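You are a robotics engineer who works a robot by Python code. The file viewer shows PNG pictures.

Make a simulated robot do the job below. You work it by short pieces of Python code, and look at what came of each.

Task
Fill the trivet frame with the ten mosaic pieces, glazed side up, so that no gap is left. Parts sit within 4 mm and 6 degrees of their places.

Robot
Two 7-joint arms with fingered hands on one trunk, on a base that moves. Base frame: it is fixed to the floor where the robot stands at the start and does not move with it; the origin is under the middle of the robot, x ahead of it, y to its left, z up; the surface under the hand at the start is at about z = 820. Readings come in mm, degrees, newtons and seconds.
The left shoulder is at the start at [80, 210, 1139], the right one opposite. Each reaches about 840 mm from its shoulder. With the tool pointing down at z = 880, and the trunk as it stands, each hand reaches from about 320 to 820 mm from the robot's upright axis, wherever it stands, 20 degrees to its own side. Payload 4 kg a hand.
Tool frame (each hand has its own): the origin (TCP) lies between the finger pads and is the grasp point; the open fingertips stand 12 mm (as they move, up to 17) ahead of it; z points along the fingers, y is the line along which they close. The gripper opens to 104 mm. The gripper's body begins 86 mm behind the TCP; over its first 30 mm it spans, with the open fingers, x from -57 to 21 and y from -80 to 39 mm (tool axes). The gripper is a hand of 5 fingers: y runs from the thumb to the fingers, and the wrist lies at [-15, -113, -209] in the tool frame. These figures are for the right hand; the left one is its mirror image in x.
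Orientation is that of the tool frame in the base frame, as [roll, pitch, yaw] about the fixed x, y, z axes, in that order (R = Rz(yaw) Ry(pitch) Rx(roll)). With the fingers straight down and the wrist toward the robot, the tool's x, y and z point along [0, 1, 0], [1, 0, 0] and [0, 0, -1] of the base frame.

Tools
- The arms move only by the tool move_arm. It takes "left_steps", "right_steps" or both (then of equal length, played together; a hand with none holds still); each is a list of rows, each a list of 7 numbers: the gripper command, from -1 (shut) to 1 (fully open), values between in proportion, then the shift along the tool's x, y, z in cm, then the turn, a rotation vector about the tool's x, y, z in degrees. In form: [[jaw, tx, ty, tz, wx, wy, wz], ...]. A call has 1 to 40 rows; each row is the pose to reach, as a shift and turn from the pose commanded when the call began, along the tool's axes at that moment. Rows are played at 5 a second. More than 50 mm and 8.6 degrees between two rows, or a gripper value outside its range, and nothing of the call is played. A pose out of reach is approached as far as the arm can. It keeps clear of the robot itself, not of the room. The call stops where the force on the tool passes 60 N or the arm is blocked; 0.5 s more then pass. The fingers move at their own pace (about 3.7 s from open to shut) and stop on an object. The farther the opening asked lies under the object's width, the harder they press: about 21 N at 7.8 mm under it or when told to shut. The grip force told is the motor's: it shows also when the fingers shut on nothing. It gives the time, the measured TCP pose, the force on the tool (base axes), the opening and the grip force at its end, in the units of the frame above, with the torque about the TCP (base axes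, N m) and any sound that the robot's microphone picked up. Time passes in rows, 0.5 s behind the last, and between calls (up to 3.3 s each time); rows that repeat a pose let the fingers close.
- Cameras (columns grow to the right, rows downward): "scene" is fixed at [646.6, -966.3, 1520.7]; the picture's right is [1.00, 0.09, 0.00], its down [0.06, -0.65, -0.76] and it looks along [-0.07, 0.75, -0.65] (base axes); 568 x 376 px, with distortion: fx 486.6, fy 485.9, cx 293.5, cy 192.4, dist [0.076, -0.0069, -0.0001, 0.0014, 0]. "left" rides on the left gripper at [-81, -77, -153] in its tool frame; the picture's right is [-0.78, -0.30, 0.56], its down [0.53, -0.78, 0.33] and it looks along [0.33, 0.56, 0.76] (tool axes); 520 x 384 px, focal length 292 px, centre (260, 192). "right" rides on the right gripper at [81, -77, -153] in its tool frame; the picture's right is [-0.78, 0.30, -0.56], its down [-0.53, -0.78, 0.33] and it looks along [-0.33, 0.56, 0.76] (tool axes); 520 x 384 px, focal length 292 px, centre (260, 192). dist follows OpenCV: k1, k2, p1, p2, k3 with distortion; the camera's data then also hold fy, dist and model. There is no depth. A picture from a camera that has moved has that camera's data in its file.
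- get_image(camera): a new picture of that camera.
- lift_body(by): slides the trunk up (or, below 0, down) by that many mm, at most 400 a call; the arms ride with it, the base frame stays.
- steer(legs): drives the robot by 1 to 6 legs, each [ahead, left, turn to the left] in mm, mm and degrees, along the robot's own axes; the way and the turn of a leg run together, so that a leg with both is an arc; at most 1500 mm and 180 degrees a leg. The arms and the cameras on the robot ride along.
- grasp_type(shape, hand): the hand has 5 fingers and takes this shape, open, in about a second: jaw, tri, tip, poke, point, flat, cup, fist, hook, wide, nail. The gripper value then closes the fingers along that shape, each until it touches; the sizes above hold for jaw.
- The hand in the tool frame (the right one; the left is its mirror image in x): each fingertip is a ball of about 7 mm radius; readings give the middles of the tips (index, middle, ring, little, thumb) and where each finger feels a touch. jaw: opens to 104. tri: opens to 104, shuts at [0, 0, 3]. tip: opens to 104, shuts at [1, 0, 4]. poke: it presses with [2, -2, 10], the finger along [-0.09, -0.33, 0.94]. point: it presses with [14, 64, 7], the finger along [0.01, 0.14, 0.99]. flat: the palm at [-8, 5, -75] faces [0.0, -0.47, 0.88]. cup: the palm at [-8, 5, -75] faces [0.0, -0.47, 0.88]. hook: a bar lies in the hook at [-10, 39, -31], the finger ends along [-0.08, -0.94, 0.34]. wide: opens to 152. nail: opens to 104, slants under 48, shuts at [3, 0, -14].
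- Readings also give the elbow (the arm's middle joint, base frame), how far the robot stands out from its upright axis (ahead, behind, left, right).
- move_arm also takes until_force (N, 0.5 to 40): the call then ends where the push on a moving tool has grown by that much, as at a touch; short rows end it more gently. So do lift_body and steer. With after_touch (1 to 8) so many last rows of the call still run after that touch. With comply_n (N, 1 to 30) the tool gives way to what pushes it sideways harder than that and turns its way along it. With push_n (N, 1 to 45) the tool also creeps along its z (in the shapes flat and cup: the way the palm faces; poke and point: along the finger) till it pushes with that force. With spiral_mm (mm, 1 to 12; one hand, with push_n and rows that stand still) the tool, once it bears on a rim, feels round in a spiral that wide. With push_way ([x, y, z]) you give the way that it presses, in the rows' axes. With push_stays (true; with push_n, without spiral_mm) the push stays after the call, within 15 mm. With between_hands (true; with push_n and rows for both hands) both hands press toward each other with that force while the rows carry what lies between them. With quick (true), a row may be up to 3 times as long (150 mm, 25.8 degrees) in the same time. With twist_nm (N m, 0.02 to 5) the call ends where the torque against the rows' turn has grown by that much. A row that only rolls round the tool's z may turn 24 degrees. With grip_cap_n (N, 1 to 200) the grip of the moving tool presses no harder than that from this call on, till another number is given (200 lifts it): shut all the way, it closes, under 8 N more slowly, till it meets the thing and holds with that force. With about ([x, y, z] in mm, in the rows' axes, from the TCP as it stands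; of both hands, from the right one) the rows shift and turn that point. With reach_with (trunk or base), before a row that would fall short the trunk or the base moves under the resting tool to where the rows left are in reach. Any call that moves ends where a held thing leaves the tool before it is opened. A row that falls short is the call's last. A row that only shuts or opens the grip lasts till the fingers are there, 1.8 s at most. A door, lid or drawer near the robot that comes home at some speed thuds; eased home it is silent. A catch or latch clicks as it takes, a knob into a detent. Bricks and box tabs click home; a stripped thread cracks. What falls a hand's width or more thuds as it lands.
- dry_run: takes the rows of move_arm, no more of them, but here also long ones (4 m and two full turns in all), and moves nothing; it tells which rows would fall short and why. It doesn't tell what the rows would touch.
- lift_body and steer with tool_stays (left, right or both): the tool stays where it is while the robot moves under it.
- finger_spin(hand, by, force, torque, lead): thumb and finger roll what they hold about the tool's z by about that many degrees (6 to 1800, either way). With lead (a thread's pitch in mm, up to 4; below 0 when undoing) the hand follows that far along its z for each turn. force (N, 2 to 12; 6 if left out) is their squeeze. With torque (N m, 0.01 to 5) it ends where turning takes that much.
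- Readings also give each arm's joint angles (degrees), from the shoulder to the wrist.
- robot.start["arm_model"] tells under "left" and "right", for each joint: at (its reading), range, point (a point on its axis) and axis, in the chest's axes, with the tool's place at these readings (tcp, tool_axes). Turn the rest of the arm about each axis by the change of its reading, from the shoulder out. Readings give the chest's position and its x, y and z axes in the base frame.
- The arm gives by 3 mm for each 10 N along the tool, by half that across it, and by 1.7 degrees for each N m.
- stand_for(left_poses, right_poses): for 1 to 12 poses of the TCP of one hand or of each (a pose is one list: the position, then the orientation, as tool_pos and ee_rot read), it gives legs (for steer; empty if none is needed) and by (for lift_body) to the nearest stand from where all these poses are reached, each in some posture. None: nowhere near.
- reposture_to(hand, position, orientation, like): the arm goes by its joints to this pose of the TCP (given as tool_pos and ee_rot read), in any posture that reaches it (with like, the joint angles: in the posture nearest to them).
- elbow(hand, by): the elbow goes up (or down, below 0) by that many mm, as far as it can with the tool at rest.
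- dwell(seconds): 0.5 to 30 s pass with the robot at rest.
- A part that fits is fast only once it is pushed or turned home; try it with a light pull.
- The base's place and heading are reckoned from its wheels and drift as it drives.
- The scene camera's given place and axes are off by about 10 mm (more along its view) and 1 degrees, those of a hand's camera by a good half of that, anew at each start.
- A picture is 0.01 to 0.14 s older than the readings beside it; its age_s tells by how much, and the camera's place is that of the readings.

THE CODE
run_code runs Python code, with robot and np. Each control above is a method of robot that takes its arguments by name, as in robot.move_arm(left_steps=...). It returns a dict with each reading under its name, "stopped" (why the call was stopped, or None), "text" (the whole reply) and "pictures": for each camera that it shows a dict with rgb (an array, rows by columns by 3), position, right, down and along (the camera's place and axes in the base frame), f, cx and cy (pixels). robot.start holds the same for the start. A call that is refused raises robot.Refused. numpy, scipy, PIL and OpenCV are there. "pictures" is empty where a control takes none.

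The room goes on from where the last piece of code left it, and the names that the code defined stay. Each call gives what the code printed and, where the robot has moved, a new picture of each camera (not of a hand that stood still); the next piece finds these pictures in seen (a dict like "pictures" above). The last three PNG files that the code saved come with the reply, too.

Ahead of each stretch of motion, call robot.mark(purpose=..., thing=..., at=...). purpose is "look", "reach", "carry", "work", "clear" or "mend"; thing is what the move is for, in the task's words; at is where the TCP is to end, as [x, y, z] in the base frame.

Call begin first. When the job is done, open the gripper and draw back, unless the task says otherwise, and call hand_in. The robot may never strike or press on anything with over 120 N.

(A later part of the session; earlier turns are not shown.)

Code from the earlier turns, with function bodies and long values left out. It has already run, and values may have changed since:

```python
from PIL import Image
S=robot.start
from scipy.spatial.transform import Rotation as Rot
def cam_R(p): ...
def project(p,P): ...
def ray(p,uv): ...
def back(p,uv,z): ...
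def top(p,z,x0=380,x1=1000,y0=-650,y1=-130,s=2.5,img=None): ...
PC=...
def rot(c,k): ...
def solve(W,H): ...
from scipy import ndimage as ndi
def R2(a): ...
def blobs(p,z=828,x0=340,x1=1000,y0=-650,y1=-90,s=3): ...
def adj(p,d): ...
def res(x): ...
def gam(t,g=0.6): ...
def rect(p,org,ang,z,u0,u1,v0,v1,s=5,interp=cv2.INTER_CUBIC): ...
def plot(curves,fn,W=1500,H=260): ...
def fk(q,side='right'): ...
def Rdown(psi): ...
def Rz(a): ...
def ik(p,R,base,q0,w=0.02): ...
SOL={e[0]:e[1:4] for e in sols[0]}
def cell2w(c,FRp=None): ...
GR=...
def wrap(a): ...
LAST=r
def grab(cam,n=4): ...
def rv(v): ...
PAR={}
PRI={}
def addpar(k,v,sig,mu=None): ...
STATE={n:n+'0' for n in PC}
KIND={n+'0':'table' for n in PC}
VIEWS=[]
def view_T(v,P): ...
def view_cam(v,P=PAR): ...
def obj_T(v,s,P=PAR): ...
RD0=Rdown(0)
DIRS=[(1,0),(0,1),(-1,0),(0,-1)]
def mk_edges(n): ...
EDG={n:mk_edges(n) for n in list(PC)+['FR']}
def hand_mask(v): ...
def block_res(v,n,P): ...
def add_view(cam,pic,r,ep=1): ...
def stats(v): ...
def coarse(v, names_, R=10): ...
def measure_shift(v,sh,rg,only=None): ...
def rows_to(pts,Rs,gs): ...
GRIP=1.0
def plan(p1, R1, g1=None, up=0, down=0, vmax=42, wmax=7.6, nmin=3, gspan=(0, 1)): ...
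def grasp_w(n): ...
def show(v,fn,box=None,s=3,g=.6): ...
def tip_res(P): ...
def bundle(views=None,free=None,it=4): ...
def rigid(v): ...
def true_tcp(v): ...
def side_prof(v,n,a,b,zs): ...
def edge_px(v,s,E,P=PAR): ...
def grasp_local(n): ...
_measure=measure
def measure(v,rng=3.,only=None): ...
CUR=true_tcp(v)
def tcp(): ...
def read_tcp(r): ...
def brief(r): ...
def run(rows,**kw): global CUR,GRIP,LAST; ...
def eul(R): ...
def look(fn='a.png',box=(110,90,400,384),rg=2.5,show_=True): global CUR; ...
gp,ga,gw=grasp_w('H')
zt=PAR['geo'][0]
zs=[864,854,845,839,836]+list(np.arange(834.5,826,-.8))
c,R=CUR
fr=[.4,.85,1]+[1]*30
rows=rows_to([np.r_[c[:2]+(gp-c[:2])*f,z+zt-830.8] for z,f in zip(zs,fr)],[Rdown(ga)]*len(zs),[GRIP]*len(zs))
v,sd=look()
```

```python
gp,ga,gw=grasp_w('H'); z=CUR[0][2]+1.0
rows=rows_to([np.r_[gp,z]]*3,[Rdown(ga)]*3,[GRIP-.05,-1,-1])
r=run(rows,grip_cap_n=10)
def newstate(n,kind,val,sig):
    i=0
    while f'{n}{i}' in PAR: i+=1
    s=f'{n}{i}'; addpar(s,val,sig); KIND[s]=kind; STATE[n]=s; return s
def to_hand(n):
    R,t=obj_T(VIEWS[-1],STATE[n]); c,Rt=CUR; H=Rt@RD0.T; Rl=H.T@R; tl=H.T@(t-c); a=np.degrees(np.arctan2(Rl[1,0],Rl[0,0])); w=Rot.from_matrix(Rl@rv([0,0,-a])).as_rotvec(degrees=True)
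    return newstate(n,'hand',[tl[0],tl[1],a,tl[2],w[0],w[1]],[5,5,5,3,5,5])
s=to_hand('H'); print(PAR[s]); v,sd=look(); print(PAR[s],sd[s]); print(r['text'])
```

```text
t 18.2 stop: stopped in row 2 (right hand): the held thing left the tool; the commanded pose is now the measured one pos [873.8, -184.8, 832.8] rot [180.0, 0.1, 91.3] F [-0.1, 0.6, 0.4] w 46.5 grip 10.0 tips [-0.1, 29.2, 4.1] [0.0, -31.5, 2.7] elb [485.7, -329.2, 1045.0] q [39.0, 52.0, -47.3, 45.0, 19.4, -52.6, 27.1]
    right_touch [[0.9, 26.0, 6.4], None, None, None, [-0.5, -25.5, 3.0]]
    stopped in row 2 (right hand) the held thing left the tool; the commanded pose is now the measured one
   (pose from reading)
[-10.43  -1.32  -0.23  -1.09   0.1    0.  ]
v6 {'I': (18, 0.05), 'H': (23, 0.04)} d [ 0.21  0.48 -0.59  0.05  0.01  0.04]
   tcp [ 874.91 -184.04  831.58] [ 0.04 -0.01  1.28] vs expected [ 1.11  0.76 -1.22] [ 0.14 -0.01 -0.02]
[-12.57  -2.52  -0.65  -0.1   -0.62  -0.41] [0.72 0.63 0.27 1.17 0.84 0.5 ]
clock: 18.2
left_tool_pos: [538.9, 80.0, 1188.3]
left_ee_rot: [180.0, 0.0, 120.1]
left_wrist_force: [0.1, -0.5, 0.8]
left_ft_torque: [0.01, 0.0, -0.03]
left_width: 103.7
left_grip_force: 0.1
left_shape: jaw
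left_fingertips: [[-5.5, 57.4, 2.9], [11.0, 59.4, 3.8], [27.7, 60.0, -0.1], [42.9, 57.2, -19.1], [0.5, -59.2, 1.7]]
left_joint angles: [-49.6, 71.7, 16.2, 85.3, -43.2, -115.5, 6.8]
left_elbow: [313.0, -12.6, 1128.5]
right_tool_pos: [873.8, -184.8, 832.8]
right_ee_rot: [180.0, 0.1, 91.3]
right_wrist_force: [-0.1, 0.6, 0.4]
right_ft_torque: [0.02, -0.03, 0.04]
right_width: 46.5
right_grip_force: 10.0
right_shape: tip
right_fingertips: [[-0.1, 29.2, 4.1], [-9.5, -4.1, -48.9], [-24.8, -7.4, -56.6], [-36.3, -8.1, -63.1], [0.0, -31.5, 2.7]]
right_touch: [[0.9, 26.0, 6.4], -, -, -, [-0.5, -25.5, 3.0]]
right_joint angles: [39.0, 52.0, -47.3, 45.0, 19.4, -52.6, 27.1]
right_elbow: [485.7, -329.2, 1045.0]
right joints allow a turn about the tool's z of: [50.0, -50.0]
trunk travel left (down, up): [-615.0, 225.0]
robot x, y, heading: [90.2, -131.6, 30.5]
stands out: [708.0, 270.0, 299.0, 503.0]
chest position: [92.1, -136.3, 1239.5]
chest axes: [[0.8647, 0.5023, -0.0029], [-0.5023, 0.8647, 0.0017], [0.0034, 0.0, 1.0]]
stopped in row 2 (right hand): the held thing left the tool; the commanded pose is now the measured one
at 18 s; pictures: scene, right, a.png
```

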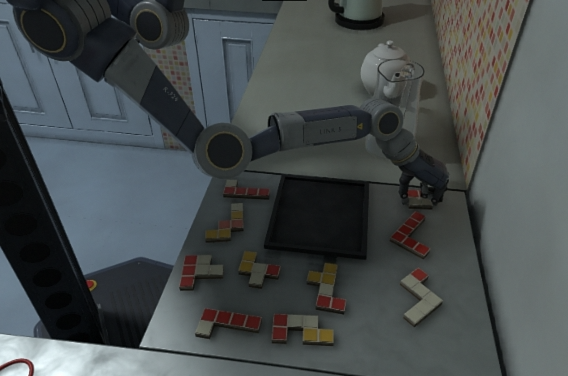

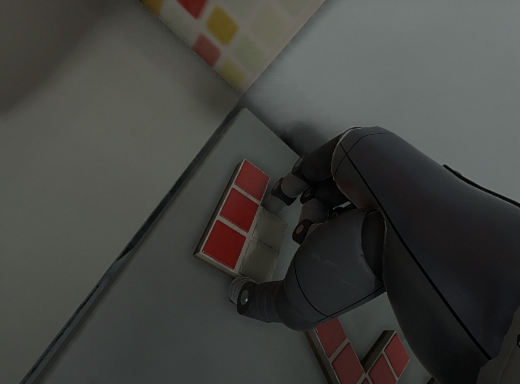

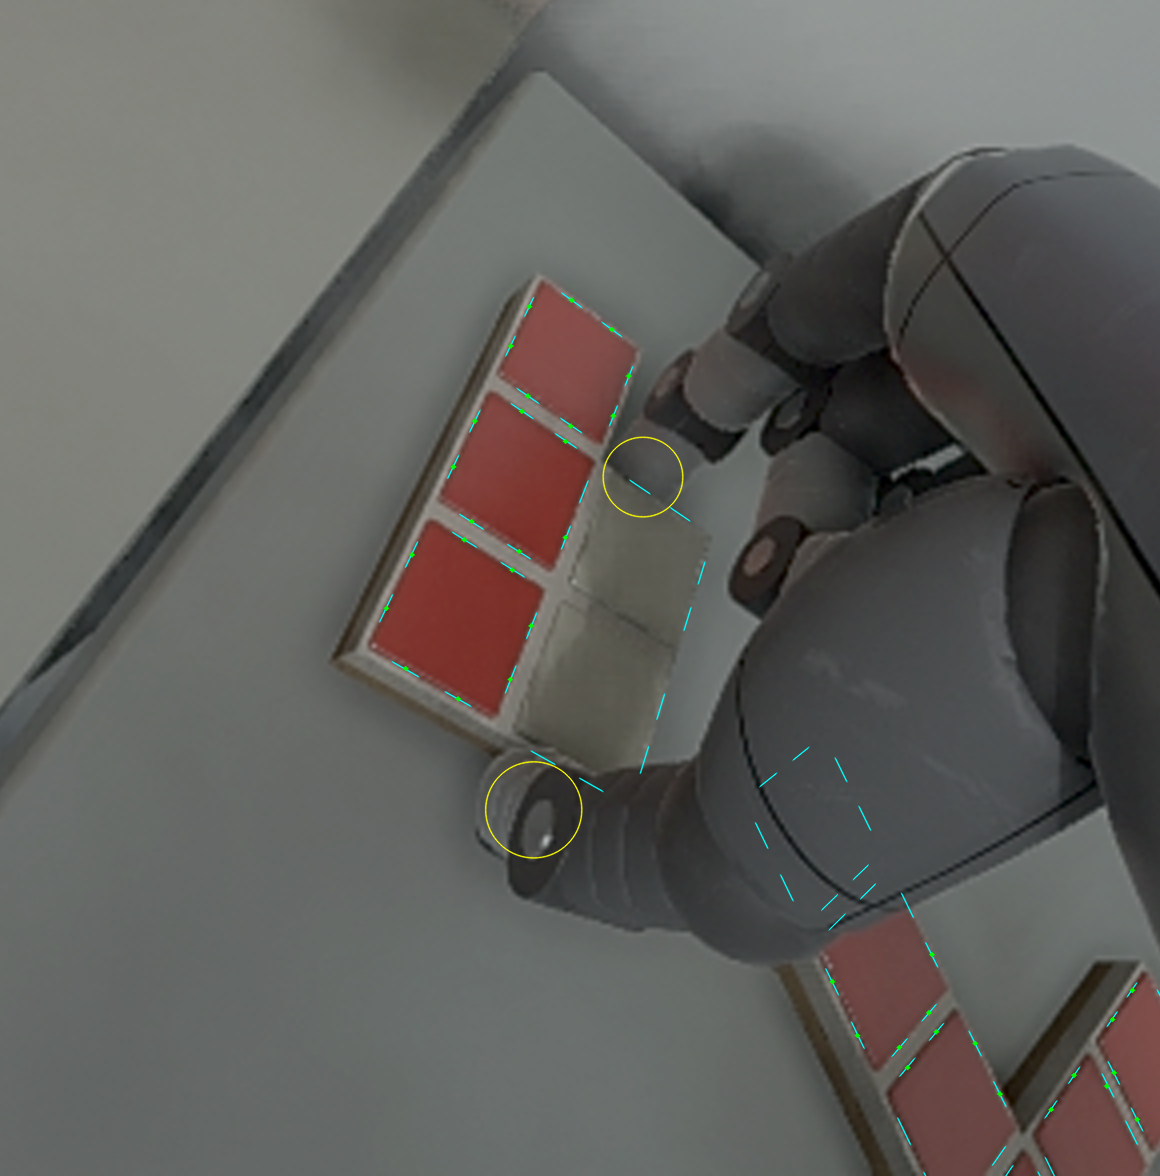

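```python
from scipy.optimize import minimize
GRID={}
for n,(k,ox,oy) in SOL.items():
    for c in PC[n]: x,y=rot(c,k); GRID[x+ox,y+oy]=n
CEN={n:np.mean([c for c in GRID if GRID[c]==n],0) for n in PC}
def nominal(n,dev=(0,0,0)):
    # world pose of the piece's local frame for a deviation (dx,dy,deg about its centre) in the frame
    p=PAR['geo'][5]; k,ox,oy=SOL[n]; F=PAR[STATE['FR']]; cen=(CEN[n]-[3,3.5])*p; o=(np.array([ox,oy])-[3,3.5])*p
    o=cen+R2(dev[2])@(o-cen)+np.array(dev[:2]); return np.r_[F[:2]+R2(F[2])@o,F[2]+90*k+dev[2]]
def deviation(n,x):
    p=PAR['geo'][5]; k,ox,oy=SOL[n]; F=PAR[STATE['FR']]; cen=(CEN[n]-[3,3.5])*p; o=(np.array([ox,oy])-[3,3.5])*p
    a=wrap(x[2]-F[2]-90*k); return np.r_[R2(-F[2])@(x[:2]-F[:2])-cen-R2(a)@(o-cen),a]
CON=[]
for c,n in GRID.items():
    for d in DIRS:
        m=GRID.get((c[0]+d[0],c[1]+d[1]),'#')
        if m=='#' or m>n:
            for s_ in (-.48,.48): CON.append((n,m,np.array(d),np.array(c)+.5*np.array(d)+s_*np.array([-d[1],d[0]])))
def gaps(dev):
    p=PAR['geo'][5]; sh=p/2-PAR['geo'][3]; play=PAR['fgeo'][1:3]-np.array([3.5,4])*p; o=[]
    def mv(n,q,d): e=dev[n]; r=(q-CEN[n])*p; return e[0]*d[0]+e[1]*d[1]+np.radians(e[2])*(-r[1]*d[0]+r[0]*d[1])
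    return np.array([sh+np.abs(d)@play-mv(n,q,d) if m=='#' else 2*sh-mv(n,q,d)+mv(m,q,d) for n,m,d,q in CON])
def layout():
    fixed={n:deviation(n,PAR[STATE[n]]) for n in PC if KIND[STATE[n]] in('in','free')}; fr=[n for n in PC if n not in fixed]
    mk=lambda x:{**fixed,**{n:x[3*i:3*i+3] for i,n in enumerate(fr)}}
    N=3*len(fr)
    if not N: return fixed
    g0=gaps(mk(np.zeros(N))); J=np.array([gaps(mk(e))-g0 for e in np.eye(N)]).T; k=np.abs(J).sum(1)>0; g0=g0[k];J=J[k]
    from scipy.special import logsumexp
    return mk(minimize(lambda x:logsumexp(-(g0+J@x)/.3),np.zeros(N)).x)
def gap_report(n,dev):
    g=gaps(dev); o={}
    for (a,b,d,q),x in zip(CON,g):
        if n in(a,b):
            other=b if a==n else a; dd=tuple(d if a==n else -d); key=other+['+x','+y','-x','-y'][DIRS.index(dd)]; o[key]=round(float(min(o.get(key,9),x)),2)
    return o
def tcp_for(n,x,ztop,level=1.):
    # TCP pose that puts the held piece at x=(x,y,deg) with its tile top at ztop, level
    h=PAR[STATE[n]]; Rl=rv([h[4],h[5],0])@rv([0,0,h[2]]); tl=np.array([h[0],h[1],h[3]]); cl=np.r_[np.mean(list(PC[n]),0)*PAR['geo'][5],0]
    H=rv([0,0,x[2]])@(rv([h[4]*level,h[5]*level,0])@rv([0,0,h[2]])).T
    return np.r_[x[:2],ztop]+rv([0,0,x[2]])@cl-H@(tl+Rl@cl),H@RD0
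L=layout(); print({n:L[n].round(2).tolist() for n in L},gaps(L).min())
zr=PAR['geo'][0]+PAR['fgeo'][0]
p,R=tcp_for('H',nominal('H',L['H']),zr+10.8+22,0); print(p,eul(R))
robot.mark(purpose='carry',thing='mosaic piece 1 (red and white P shape)',at=[*p[:2].round(1).tolist(),838])
r=run(plan(p,R,up=55,down=20)); h0=PAR[STATE['H']].copy(); s=newstate('H','hand',h0,[5,5,5,3,8,8])
v,sd=look(box=(0,60,400,384)); print(h0,PAR[s],sd[s],PAR['geo'],PAR['fgeo'])
```

```text
{'A': [-0.32, -0.24, 0.03], 'B': [0.07, -0.22, -0.05], 'C': [0.23, -0.59, 0.12], 'D': [0.04, -0.5, 0.08], 'E': [0.26, 0.13, 0.05], 'F': [0.35, -0.11, -0.02], 'G': [-0.13, -0.54, 0.03], 'H': [0.07, 0.5, 0.0], 'I': [-0.29, 0.54, -0.02], 'J': [-0.14, 0.21, 0.04]} 0.9583034646220269
[ 705.35 -173.37  869.05] [ 0.    0.   -3.63]
t 20.9 stop: None pos [703.2, -171.5, 867.8] rot [179.9, 0.2, 86.5] F [0.1, 0.5, 0.0] w 42.4 grip 10.1 tips [-0.3, 26.9, 4.0] [0.0, -31.5, 2.7] elb [362.4, -345.0, 967.5] q [56.2, 25.6, -56.3, 95.4, -0.4, -79.1, 36.9]
    right_touch [[-0.5, 23.6, 4.5], None, None, None, [-0.1, -27.1, 3.7]]
v7 {'FR': (5, 0.06), 'H': (8, 0.03)} d [-0.02 -0.25 -0.23  0.05  0.    0.09]
   tcp [ 703.32 -171.86  867.47] [-0.11 -0.05 -3.44] vs expected [-2.03  1.5  -1.58] [-0.11 -0.05  0.19]
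[-12.57  -2.52  -0.65  -0.1   -0.62  -0.41] [-12.44  -0.57  -0.71   0.94  -3.59   2.02] [4.99 1.38 0.78 1.89 6.54 2.35] [831.8    6.    10.88  12.11  -0.85  25.18  -0.44] [  4.18  89.13 102.1    9.12]
at 21 s; pictures: scene, right, a.png
```

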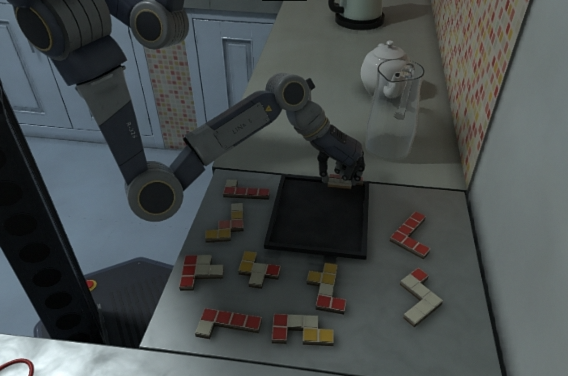

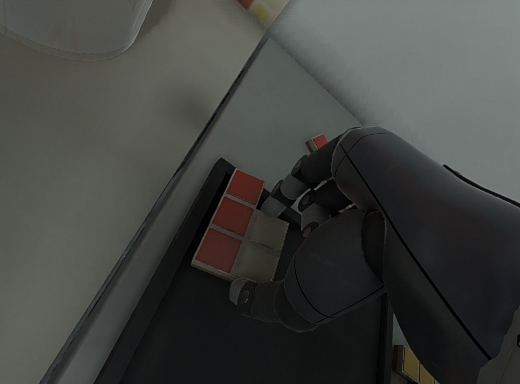

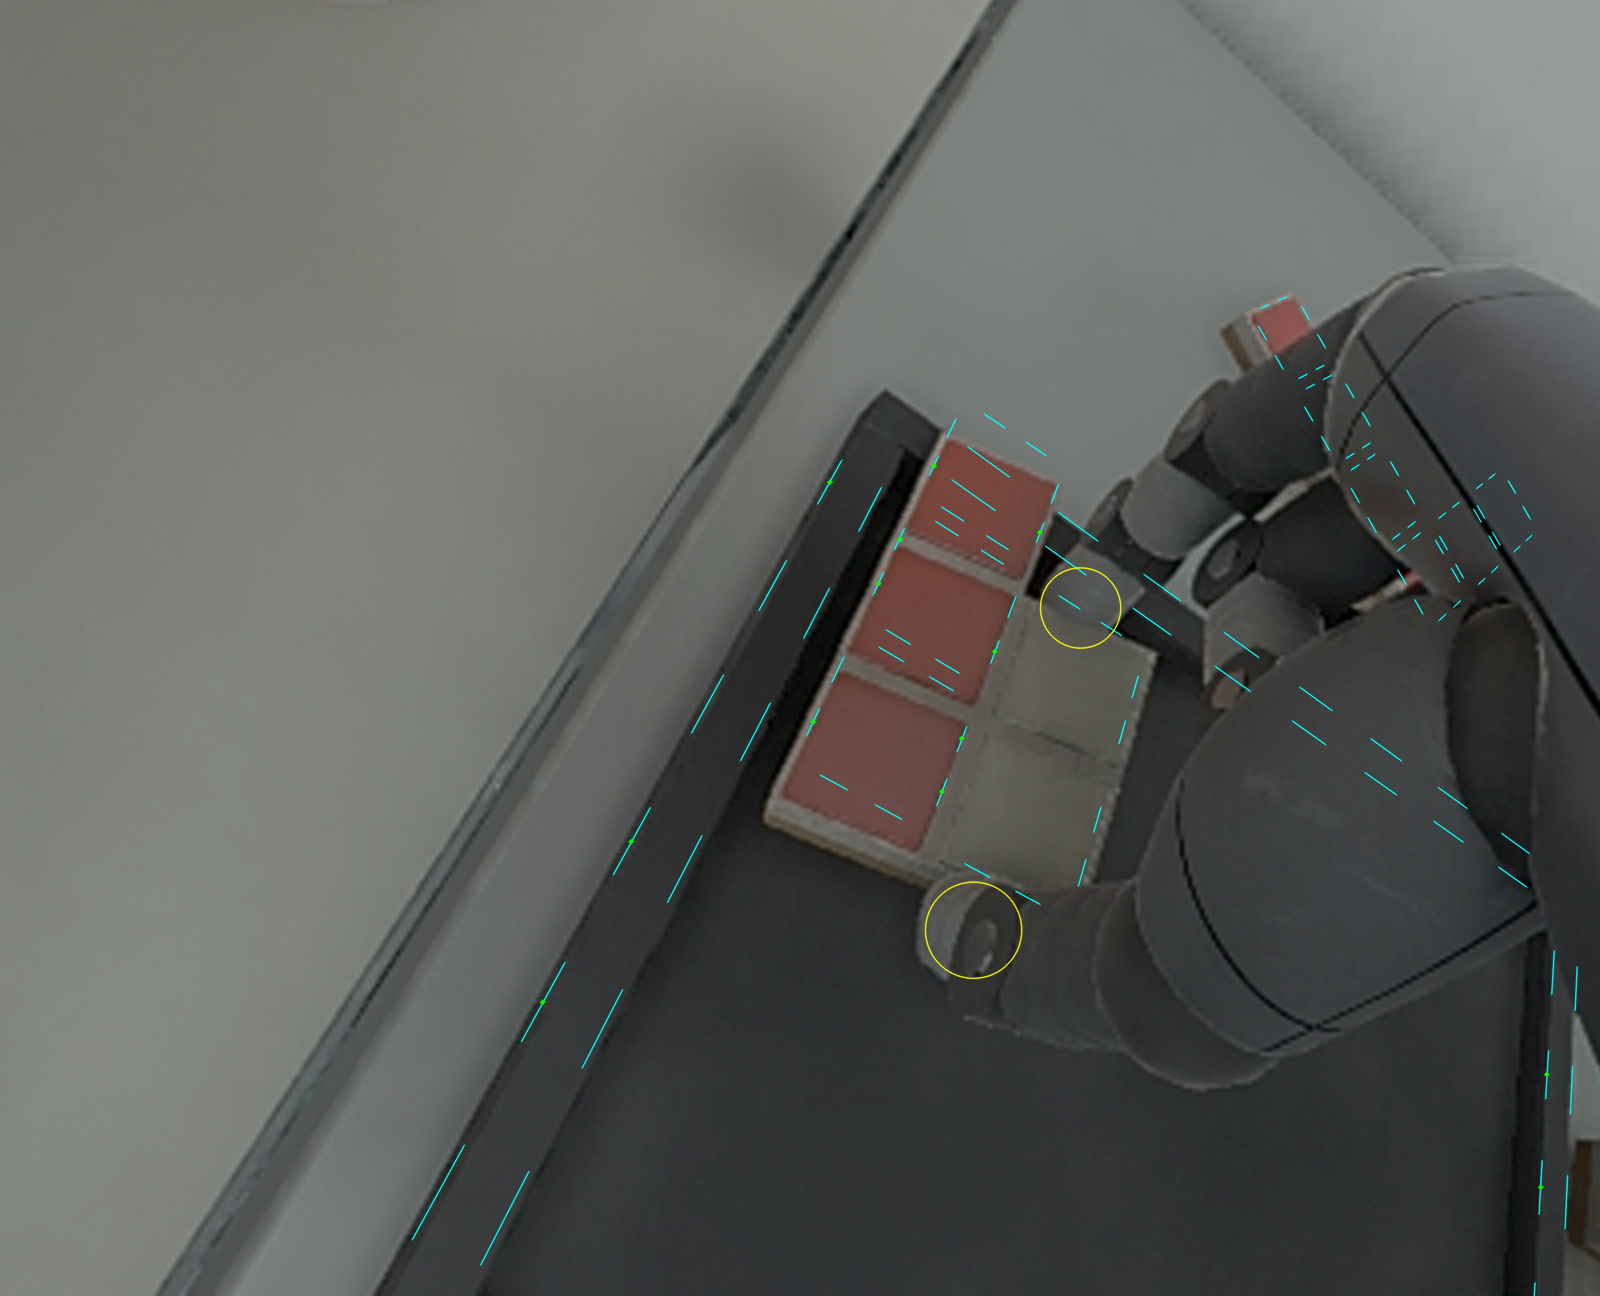

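```python
def photo_fit(v,n,starts=((0,0,0),),sig=(3,1.2)):
    F=v['pic']['flt']; ch=np.clip((F[...,0]-F[...,2])/(F[...,0]+8)-.2,0,.15)/.15; s=v['st'][n]; p=PAR['geo'][5]; I=[];O=[]
    for c,col in PC[n].items():
        for d in DIRS:
            for a in (-7,0,7):
                b=np.array(c)*p+np.array([-d[1],d[0]])*a
                if col!='w': I.append([*(b+np.array(d)*8.5),0]); O.append([*(b+np.array(d)*12.6),0])
    I=np.array(I);O=np.array(O); cam=view_cam(v); x0=PAR[s].copy(); R,t=obj_T(v,s); uv=project(cam,I@R.T+t)
    ok=np.array([0<q[0]<F.shape[1]-1 and 0<q[1]<F.shape[0]-1 and not v['mask'][int(q[1]),int(q[0])] for q in uv]); IO=np.stack([I[ok],O[ok]])
    Ms=[ndi.gaussian_filter(ch,g) for g in sig]; best=None; sc=np.array([6,6,8,2,8,4.])[:len(x0)]
    def cost(x,M):
        Q=dict(PAR); Q[s]=x; R,t=obj_T(v,s,Q); uv=project(cam,IO@R.T+t); a=ndi.map_coordinates(M,[uv[...,1],uv[...,0]],order=1).mean(1)
        return a[1]*.8-a[0]+.01*(((x-x0)/sc)**2).sum()
    for st in starts:
        x=x0.copy(); x[:3]+=st
        for M in Ms: f=minimize(cost,x,args=(M,),method='L-BFGS-B',options=dict(eps=.05,maxiter=30)); x=f.x
        if best is None or f.fun<best.fun: best=f
    PAR[s]=best.x; return best.fun
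ST=[(0,0,0),(-4,0,0),(4,0,0),(0,4,0),(0,-4,0),(0,0,7),(0,0,-7)]
print(photo_fit(v,'H',ST),PAR[s])
for rg in (2.5,1.5): measure(v,rg,['H']); sd=bundle([v],{s})
print(stats(v),PAR[s],sd[s]); show(v,'a.png',(160,140,330,330),7,.5)
def prof(v,u0,u1,v0,v1,ax):
    cam=view_cam(v); cam['rgb']=v['pic']['flt']; F=PAR[v['st']['FR']]
    im,us,vs=rect(cam,F,F[2],PAR['geo'][0]+PAR['fgeo'][0],u0,u1,v0,v1,8); print(R2(-F[2])@(cam['position'][:2]-F[:2]),cam['position'][2]-836); return (us if ax==0 else vs),[im.mean(2).mean(ax)]
plot([('left',*prof(v,-60,0,90,116,1)),('far',*prof(v,70,100,-80,-55,0)),('left v3',*prof(VIEWS[3],-60,60,90,116,1)),('far v3',*prof(VIEWS[3],75,102,-80,60,0)),('near v3',*prof(VIEWS[3],-104,-78,-80,60,0))],'b.png')
t=v['pic']['flt'][140:384,90:270]; Image.fromarray(np.clip(t*5,0,255).astype(np.uint8)).resize((900,1220),Image.BICUBIC).save('c.png')
```

```text
-0.8966072335092315 [-15.53  -1.56  -0.23   0.88 -12.22   1.94]
{'FR': (5, 0.06), 'H': (25, 0.07)} [-14.64  -1.24  -0.27   1.4  -18.     1.32] [0.31 0.25 0.15 0.66 1.08 0.44]
[-44.77 146.48] 182.17689393917067
[-44.77 146.48] 182.17689393917067
[-157.3   -53.17] 363.8325843138871
[-157.3   -53.17] 363.8325843138871
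[-157.3   -53.17] 363.8325843138871
at 21 s; pictures: a.png, b.png, c.png
```

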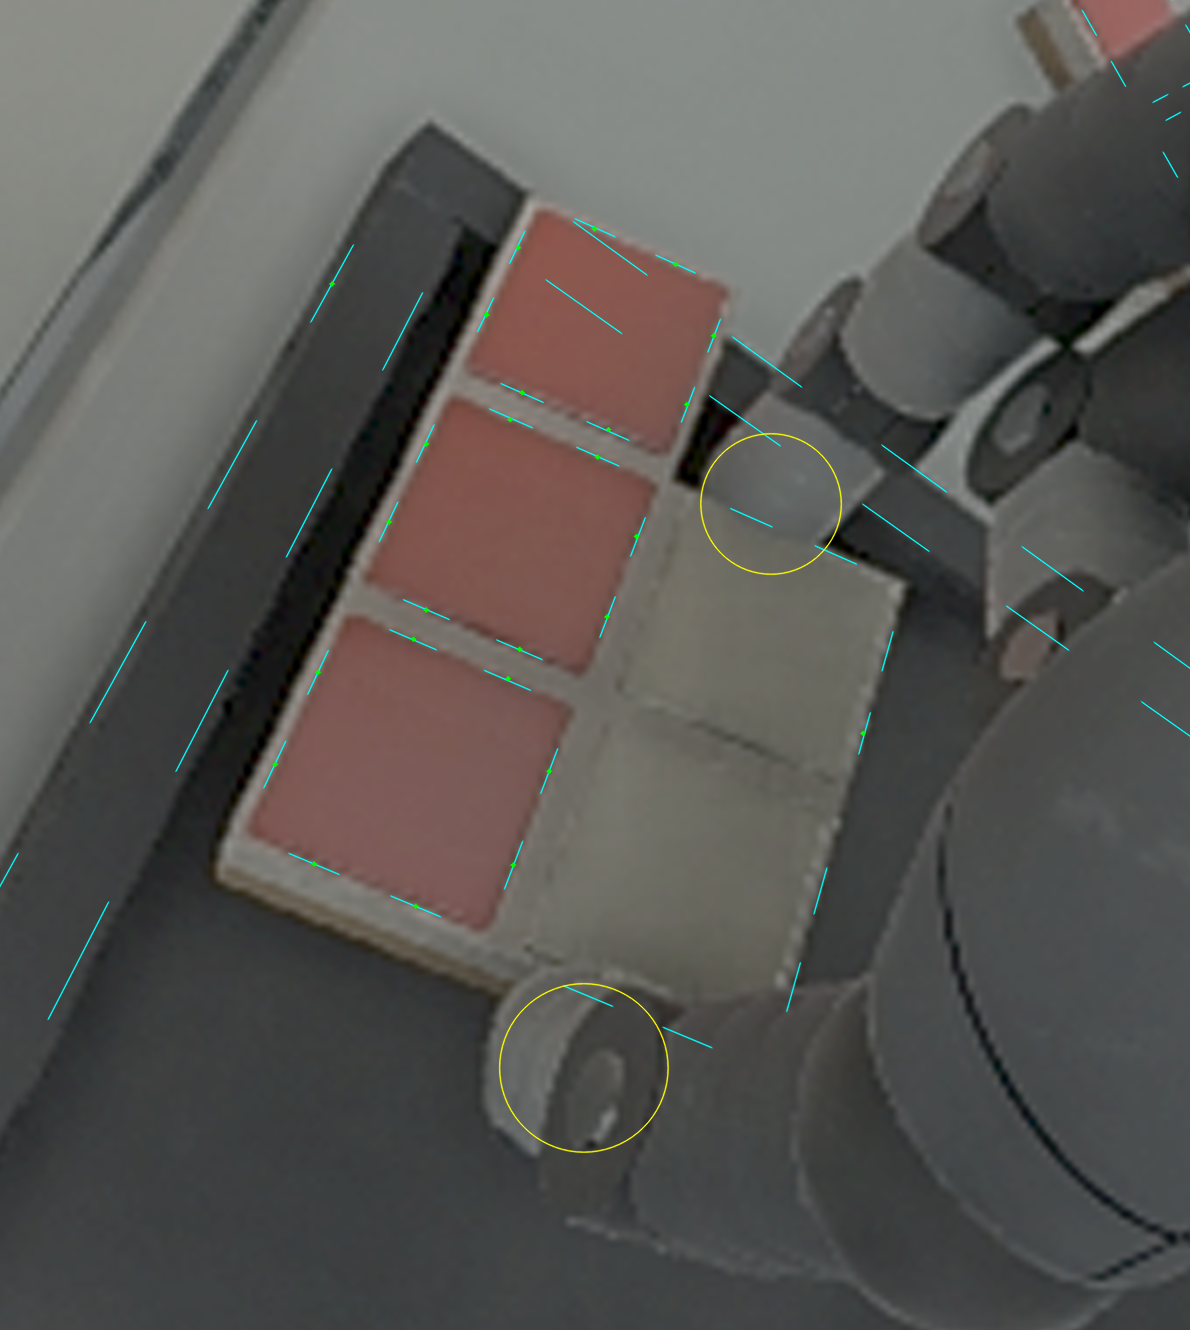

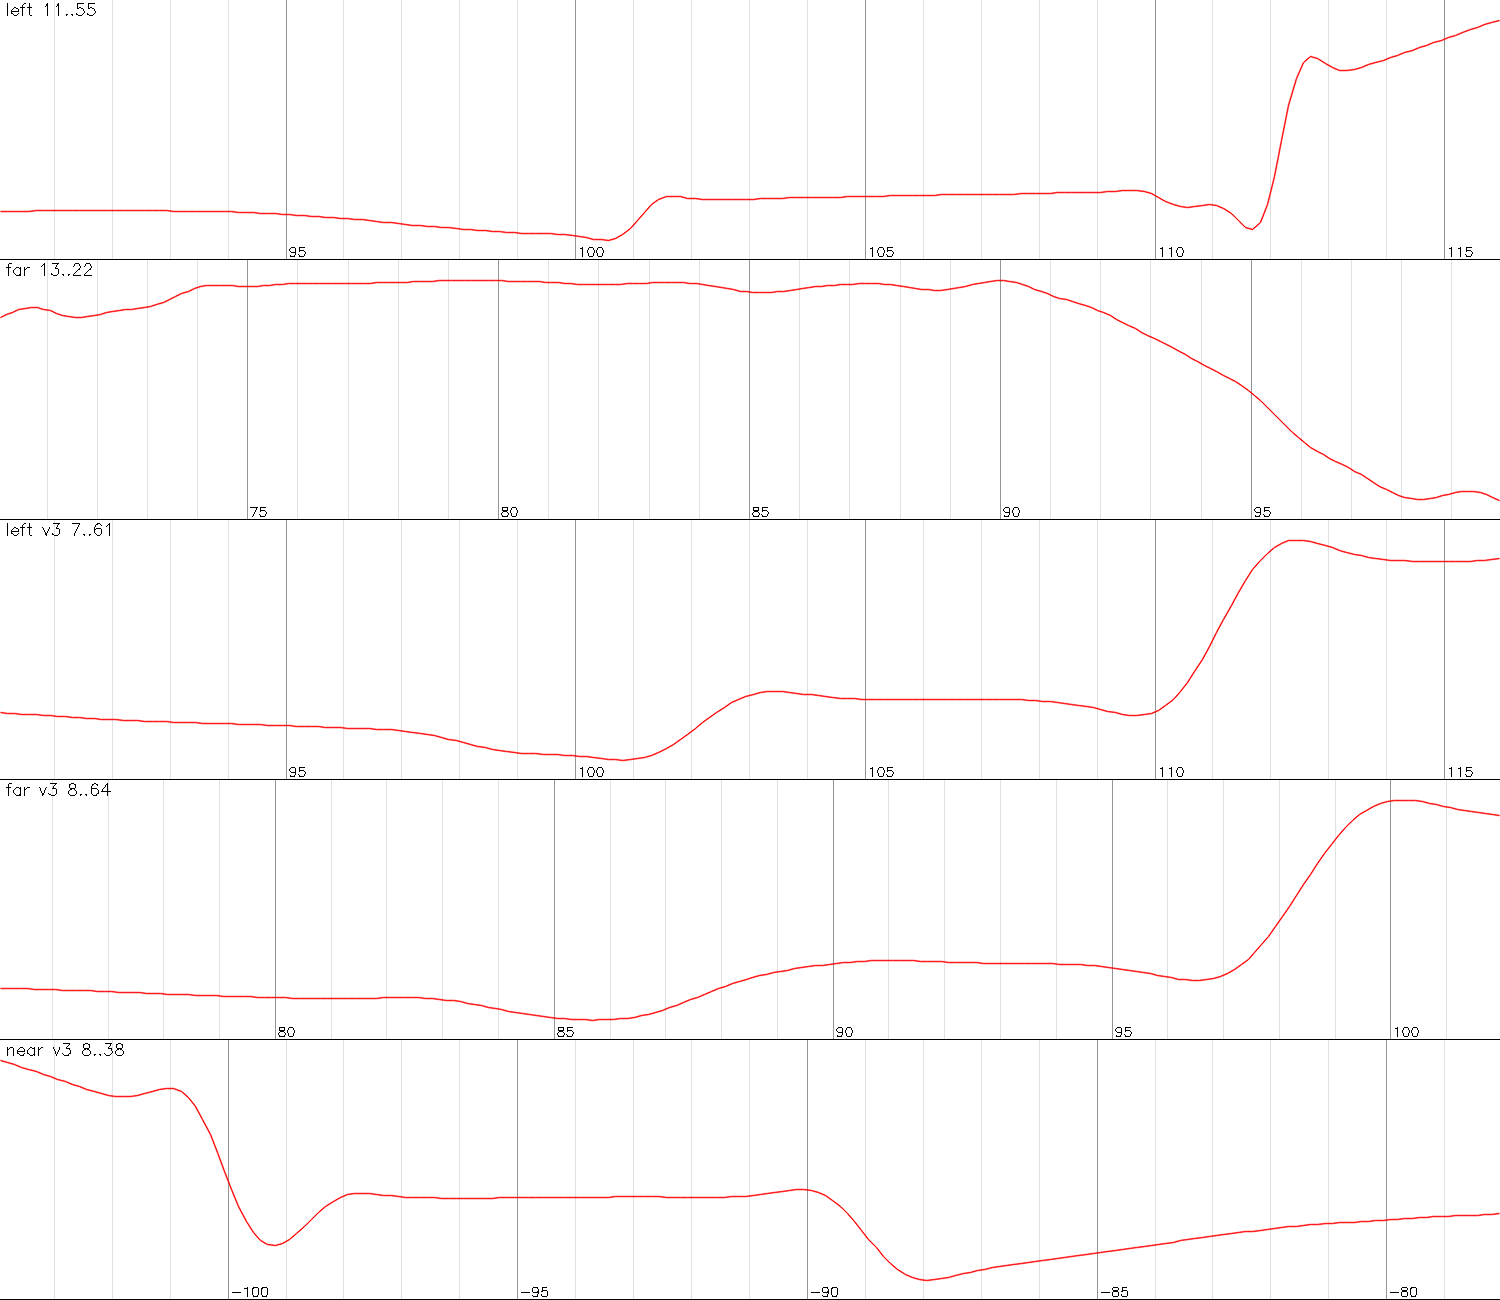

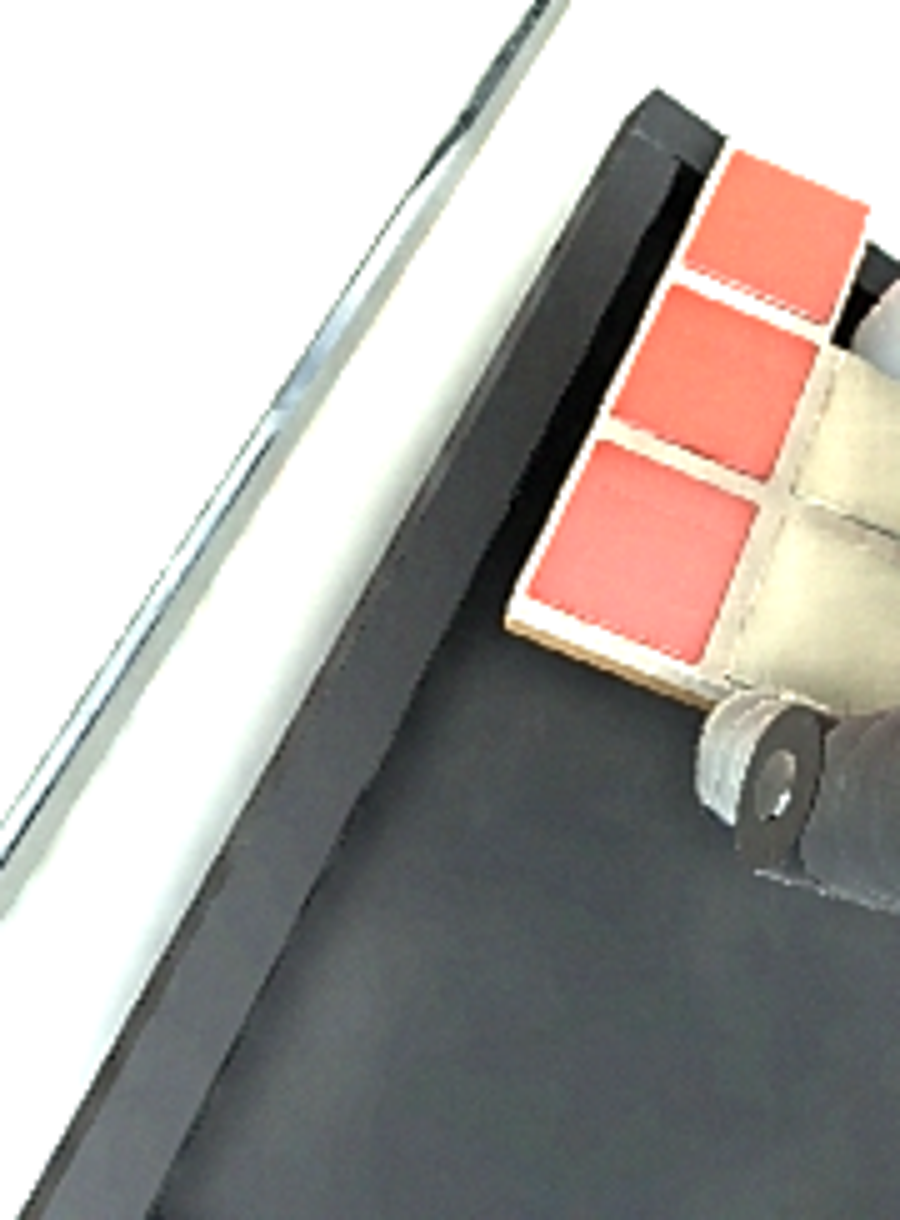

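```python
addpar('fgeo',[*PAR['fgeo'],15],[2,3,3,1,1],[4,89.5,102,9,15])
def edge_px(v,s,E,P=PAR):
    g=P['geo']; fg=P['fgeo']; ty=E[:,5].astype(int); nrm=E[:,2:4]
    inner=np.abs(nrm)@fg[1:3]; R,tt=obj_T(v,s,P); cam=view_cam(v,P); cl=R.T@(cam['position']-tt)
    o=np.choose(ty,[g[2],g[3],inner,inner+fg[3]]); xy=E[:,:2]*(g[5]/25)+nrm*o[:,None]
    face=((cl[:2]-xy)*nrm).sum(1)/abs(cl[2]); z=np.where(ty==1,g[4],np.where((ty==0)&(face>0),g[6],np.where((ty==3)&(face>0),-fg[4],0.)))
    m=np.c_[xy,z]; t=np.c_[-nrm[:,1],nrm[:,0],0*z]*E[:,4:5]; n3=np.c_[nrm,0*z]
    W=np.stack([m,m-t,m+t,m+n3])@R.T+tt
    uv=project(cam,W); d=(uv[2]-uv[1])/2; nn=np.c_[-d[:,1],d[:,0]]; nn/=np.linalg.norm(nn,axis=1)[:,None]
    sc=((uv[3]-uv[0])*nn).sum(1); nn*=np.sign(sc)[:,None]
    return uv[0],d,nn,np.abs(sc),np.where(ty==3,-1,face),(W[0]-cam['position'])@cam['along']>20
for u in VIEWS: u['JC']={}; u['old']=False; measure(u,2.5,['FR'])
bundle(it=3)
for u in VIEWS: measure(u,1.25,['FR'])
sd=bundle(it=2); print(PAR['geo'],PAR['fgeo'],sd['fgeo'],stats(v)); CUR=true_tcp(v)
def look(fn='a.png',box=(60,90,400,384),rg=3,renew=(),starts=((0,0,0),)):
    global CUR
    for n in PC:
        if KIND[STATE[n]]=='hand' and STATE[n] in VIEWS[-1]['st'].values(): newstate(n,'hand',PAR[STATE[n]],[8,8,10,5,20,10])
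    v=add_view('right',grab('right'),LAST); rigid(v)
    c,R=CUR; PAR[v['key']]=np.r_[c-v['tcp'][0],Rot.from_matrix(R@v['tcp'][1].T).as_rotvec(degrees=True)]*.5
    new=[n for n,s in v['st'].items() if not any(n in u['obs'] and u['st'][n]==s for u in VIEWS[:-1])]; rest=[n for n in v['st'] if n not in new]
    measure(v,rg,rest); bundle([v],{v['key']},it=4)
    for n in new: photo_fit(v,n,starts)
    fr={v['key'],*[v['st'][n] for n in new]}
    for g in (2.5,1.75): measure(v,g); bundle([v],fr,it=3)
    measure(v,1.25)
    for u in VIEWS[:-1]: u['old']=True
    sd=bundle(it=2); CUR=true_tcp(v); print(v['key'],stats(v),'d',PAR[v['key']]); print('   tcp',CUR[0],eul(CUR[1]),'vs expected',CUR[0]-c,eul(CUR[1])-eul(R))
    for n in new: print('  ',v['st'][n],KIND[v['st'][n]],PAR[v['st'][n]],'sd',sd.get(v['st'][n]))
    show(v,fn,box,4,.5)
    return v,sd
v,sd=look()
```

```text
[831.7    6.    10.9   12.1   -0.85  25.2   -0.43] [  4.47  89.07 101.98   9.09  11.3 ] [0.19 0.26 0.27 0.08 0.28] {'FR': (10, 0.03), 'H': (25, 0.07)}
v8 {'FR': (10, 0.03), 'H': (25, 0.06)} d [ 0.02  0.26  0.11 -0.03 -0.01 -0.01]
   tcp [ 703.36 -171.34  867.81] [-0.19 -0.06 -3.55] vs expected [-0.01 -0.1  -0.03] [0.01 0.   0.  ]
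   H3 hand [-14.61  -1.21  -0.23   1.48 -18.7    1.17] sd [0.62 0.59 0.22 1.12 1.11 0.48]
at 21 s; pictures: a.png
```

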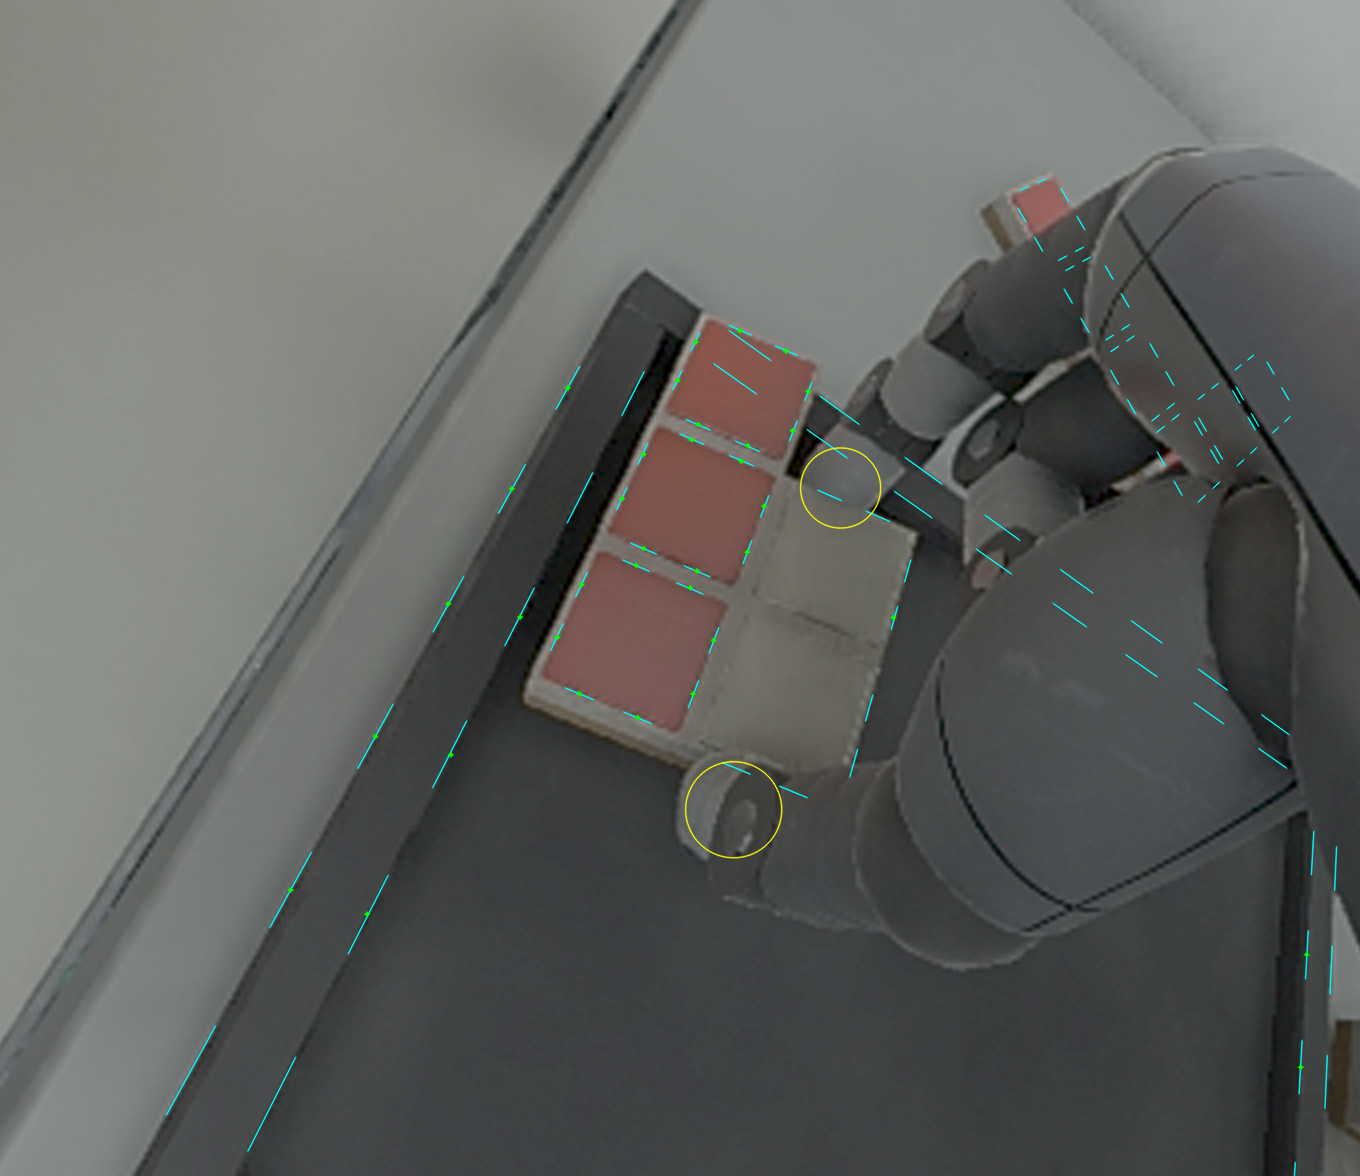

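```python
E=[]
for d in DIRS:
    t=np.array([-d[1],d[0]]); Lh=96 if d[0] else 84
    for a in np.arange(-Lh+6,Lh,12): E.append((*(t*a),*d,6,2,0)); E.append((*(t*a),*d,6,3,0))
    for a in (-Lh-5,Lh+5): E.append((*(t*a),*d,5,3,0))
EDG['FR']=np.array(E,float)
for u in VIEWS[3:]: u['old']=False; measure(u,1.5,['FR'])
sd=bundle(it=3); CUR=true_tcp(v); print(stats(v),CUR[0],PAR['fgeo'])
PAR['geo'][1]=7; PRI['geo'][0][1]=7
h=PAR[STATE['H']]; s=newstate('H','hand',[h[0],-2.8,h[2],0.6,0,h[5]],[8,8,10,5,20,10])
L=layout(); p,R=tcp_for('H',nominal('H',L['H']-[.2,.2,0]),PAR['geo'][0]+7,0); print(p,eul(R))
def descend(p,R,dz,g=None):
    c,R0=CUR; dv=Rot.from_matrix(R@R0.T).as_rotvec(degrees=True); fr=[.55,.95]+[1]*40
    return rows_to([np.r_[c[:2]+(p[:2]-c[:2])*f,p[2]+z] for z,f in zip(dz,fr)],[rv(dv*f)@R0 for f in fr[:len(dz)]],[GRIP if g is None else g]*len(dz))
r=run(descend(p,R,[25,20,15,11,7.5,4.5,2.5,1.5,.7,0,-.7,-1.4,-2.1]),until_force=2.5)
v,sd=look(starts=ST[:3])
def held_world(n,v=None):
    v=v or VIEWS[-1]; R,t=obj_T(v,v['st'][n]); cl=np.r_[np.mean(list(PC[n]),0)*PAR['geo'][5],0]; cw=R@cl+t; a=np.degrees(np.arctan2(R[1,0]-R[0,1],R[0,0]+R[1,1]))
    x=np.r_[cw[:2]-R2(a)@cl[:2],a]; dv=deviation(n,x); L=layout(); w=Rot.from_matrix(rv([0,0,-PAR[STATE['FR']][2]])@R@rv([0,0,PAR[STATE['FR']][2]-a])).as_rotvec(degrees=True)
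    print('  ',n,'dev',dv,'aim',L[n],'height over seat',round(cw[2]-PAR['geo'][0]-PAR['geo'][1],2),'tilt',w[:2],'gaps',gap_report(n,{**L,n:dv})); return x
x=held_world('H')
```

```text
{'FR': (25, 0.04), 'H': (25, 0.06)} [ 703.24 -171.35  867.8 ] [  4.47  89.09 101.98   9.09  11.31]
[ 707.12 -173.89  838.52] [ 0.    0.   -4.04]
t 23.2 stop: stopped in row 9 (right hand): the force on the tool changed by as much as was asked; the commanded pose now lies on the row's line, as far along as the tool got pos [707.9, -175.8, 844.3] rot [180.0, 0.1, 86.1] F [-1.0, -1.9, 2.1] w 42.6 grip 10.0 tips [-0.3, 26.9, 4.0] [0.0, -31.5, 2.7] elb [354.8, -339.6, 961.8] q [56.6, 23.9, -56.3, 91.8, -1.8, -74.7, 37.0]
    right_touch [[-0.2, 21.6, 4.0], None, None, None, [-0.1, -26.9, 2.6]]
    stopped in row 9 (right hand) the force on the tool changed by as much as was asked; the commanded pose now lies on the row's line, as far along as the tool got
   (pose from reading)
v9 {'FR': (18, 0.02), 'H': (24, 0.04)} d [ 0.03  0.39 -0.07 -0.   -0.01 -0.05]
   tcp [ 707.89 -174.8   844.15] [-0.09 -0.03 -4.04] vs expected [-0.01  1.   -0.15] [ 0.01 -0.03 -0.14]
   H4 hand [-14.73  -2.29  -0.53   0.14  -5.59   0.25] sd [0.71 0.62 0.28 1.15 0.82 0.7 ]
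   H dev [ 0.67 -0.25 -0.32] aim [0.06 0.4  0.  ] height over seat 3.94 tilt [-5.68  0.2 ] gaps {'E-y': 0.39, 'E+x': 0.56, '#+y': 1.79, 'I-x': 1.92, '#+x': 0.64, 'J-x': 1.66}
at 23 s; pictures: scene, right, a.png
```

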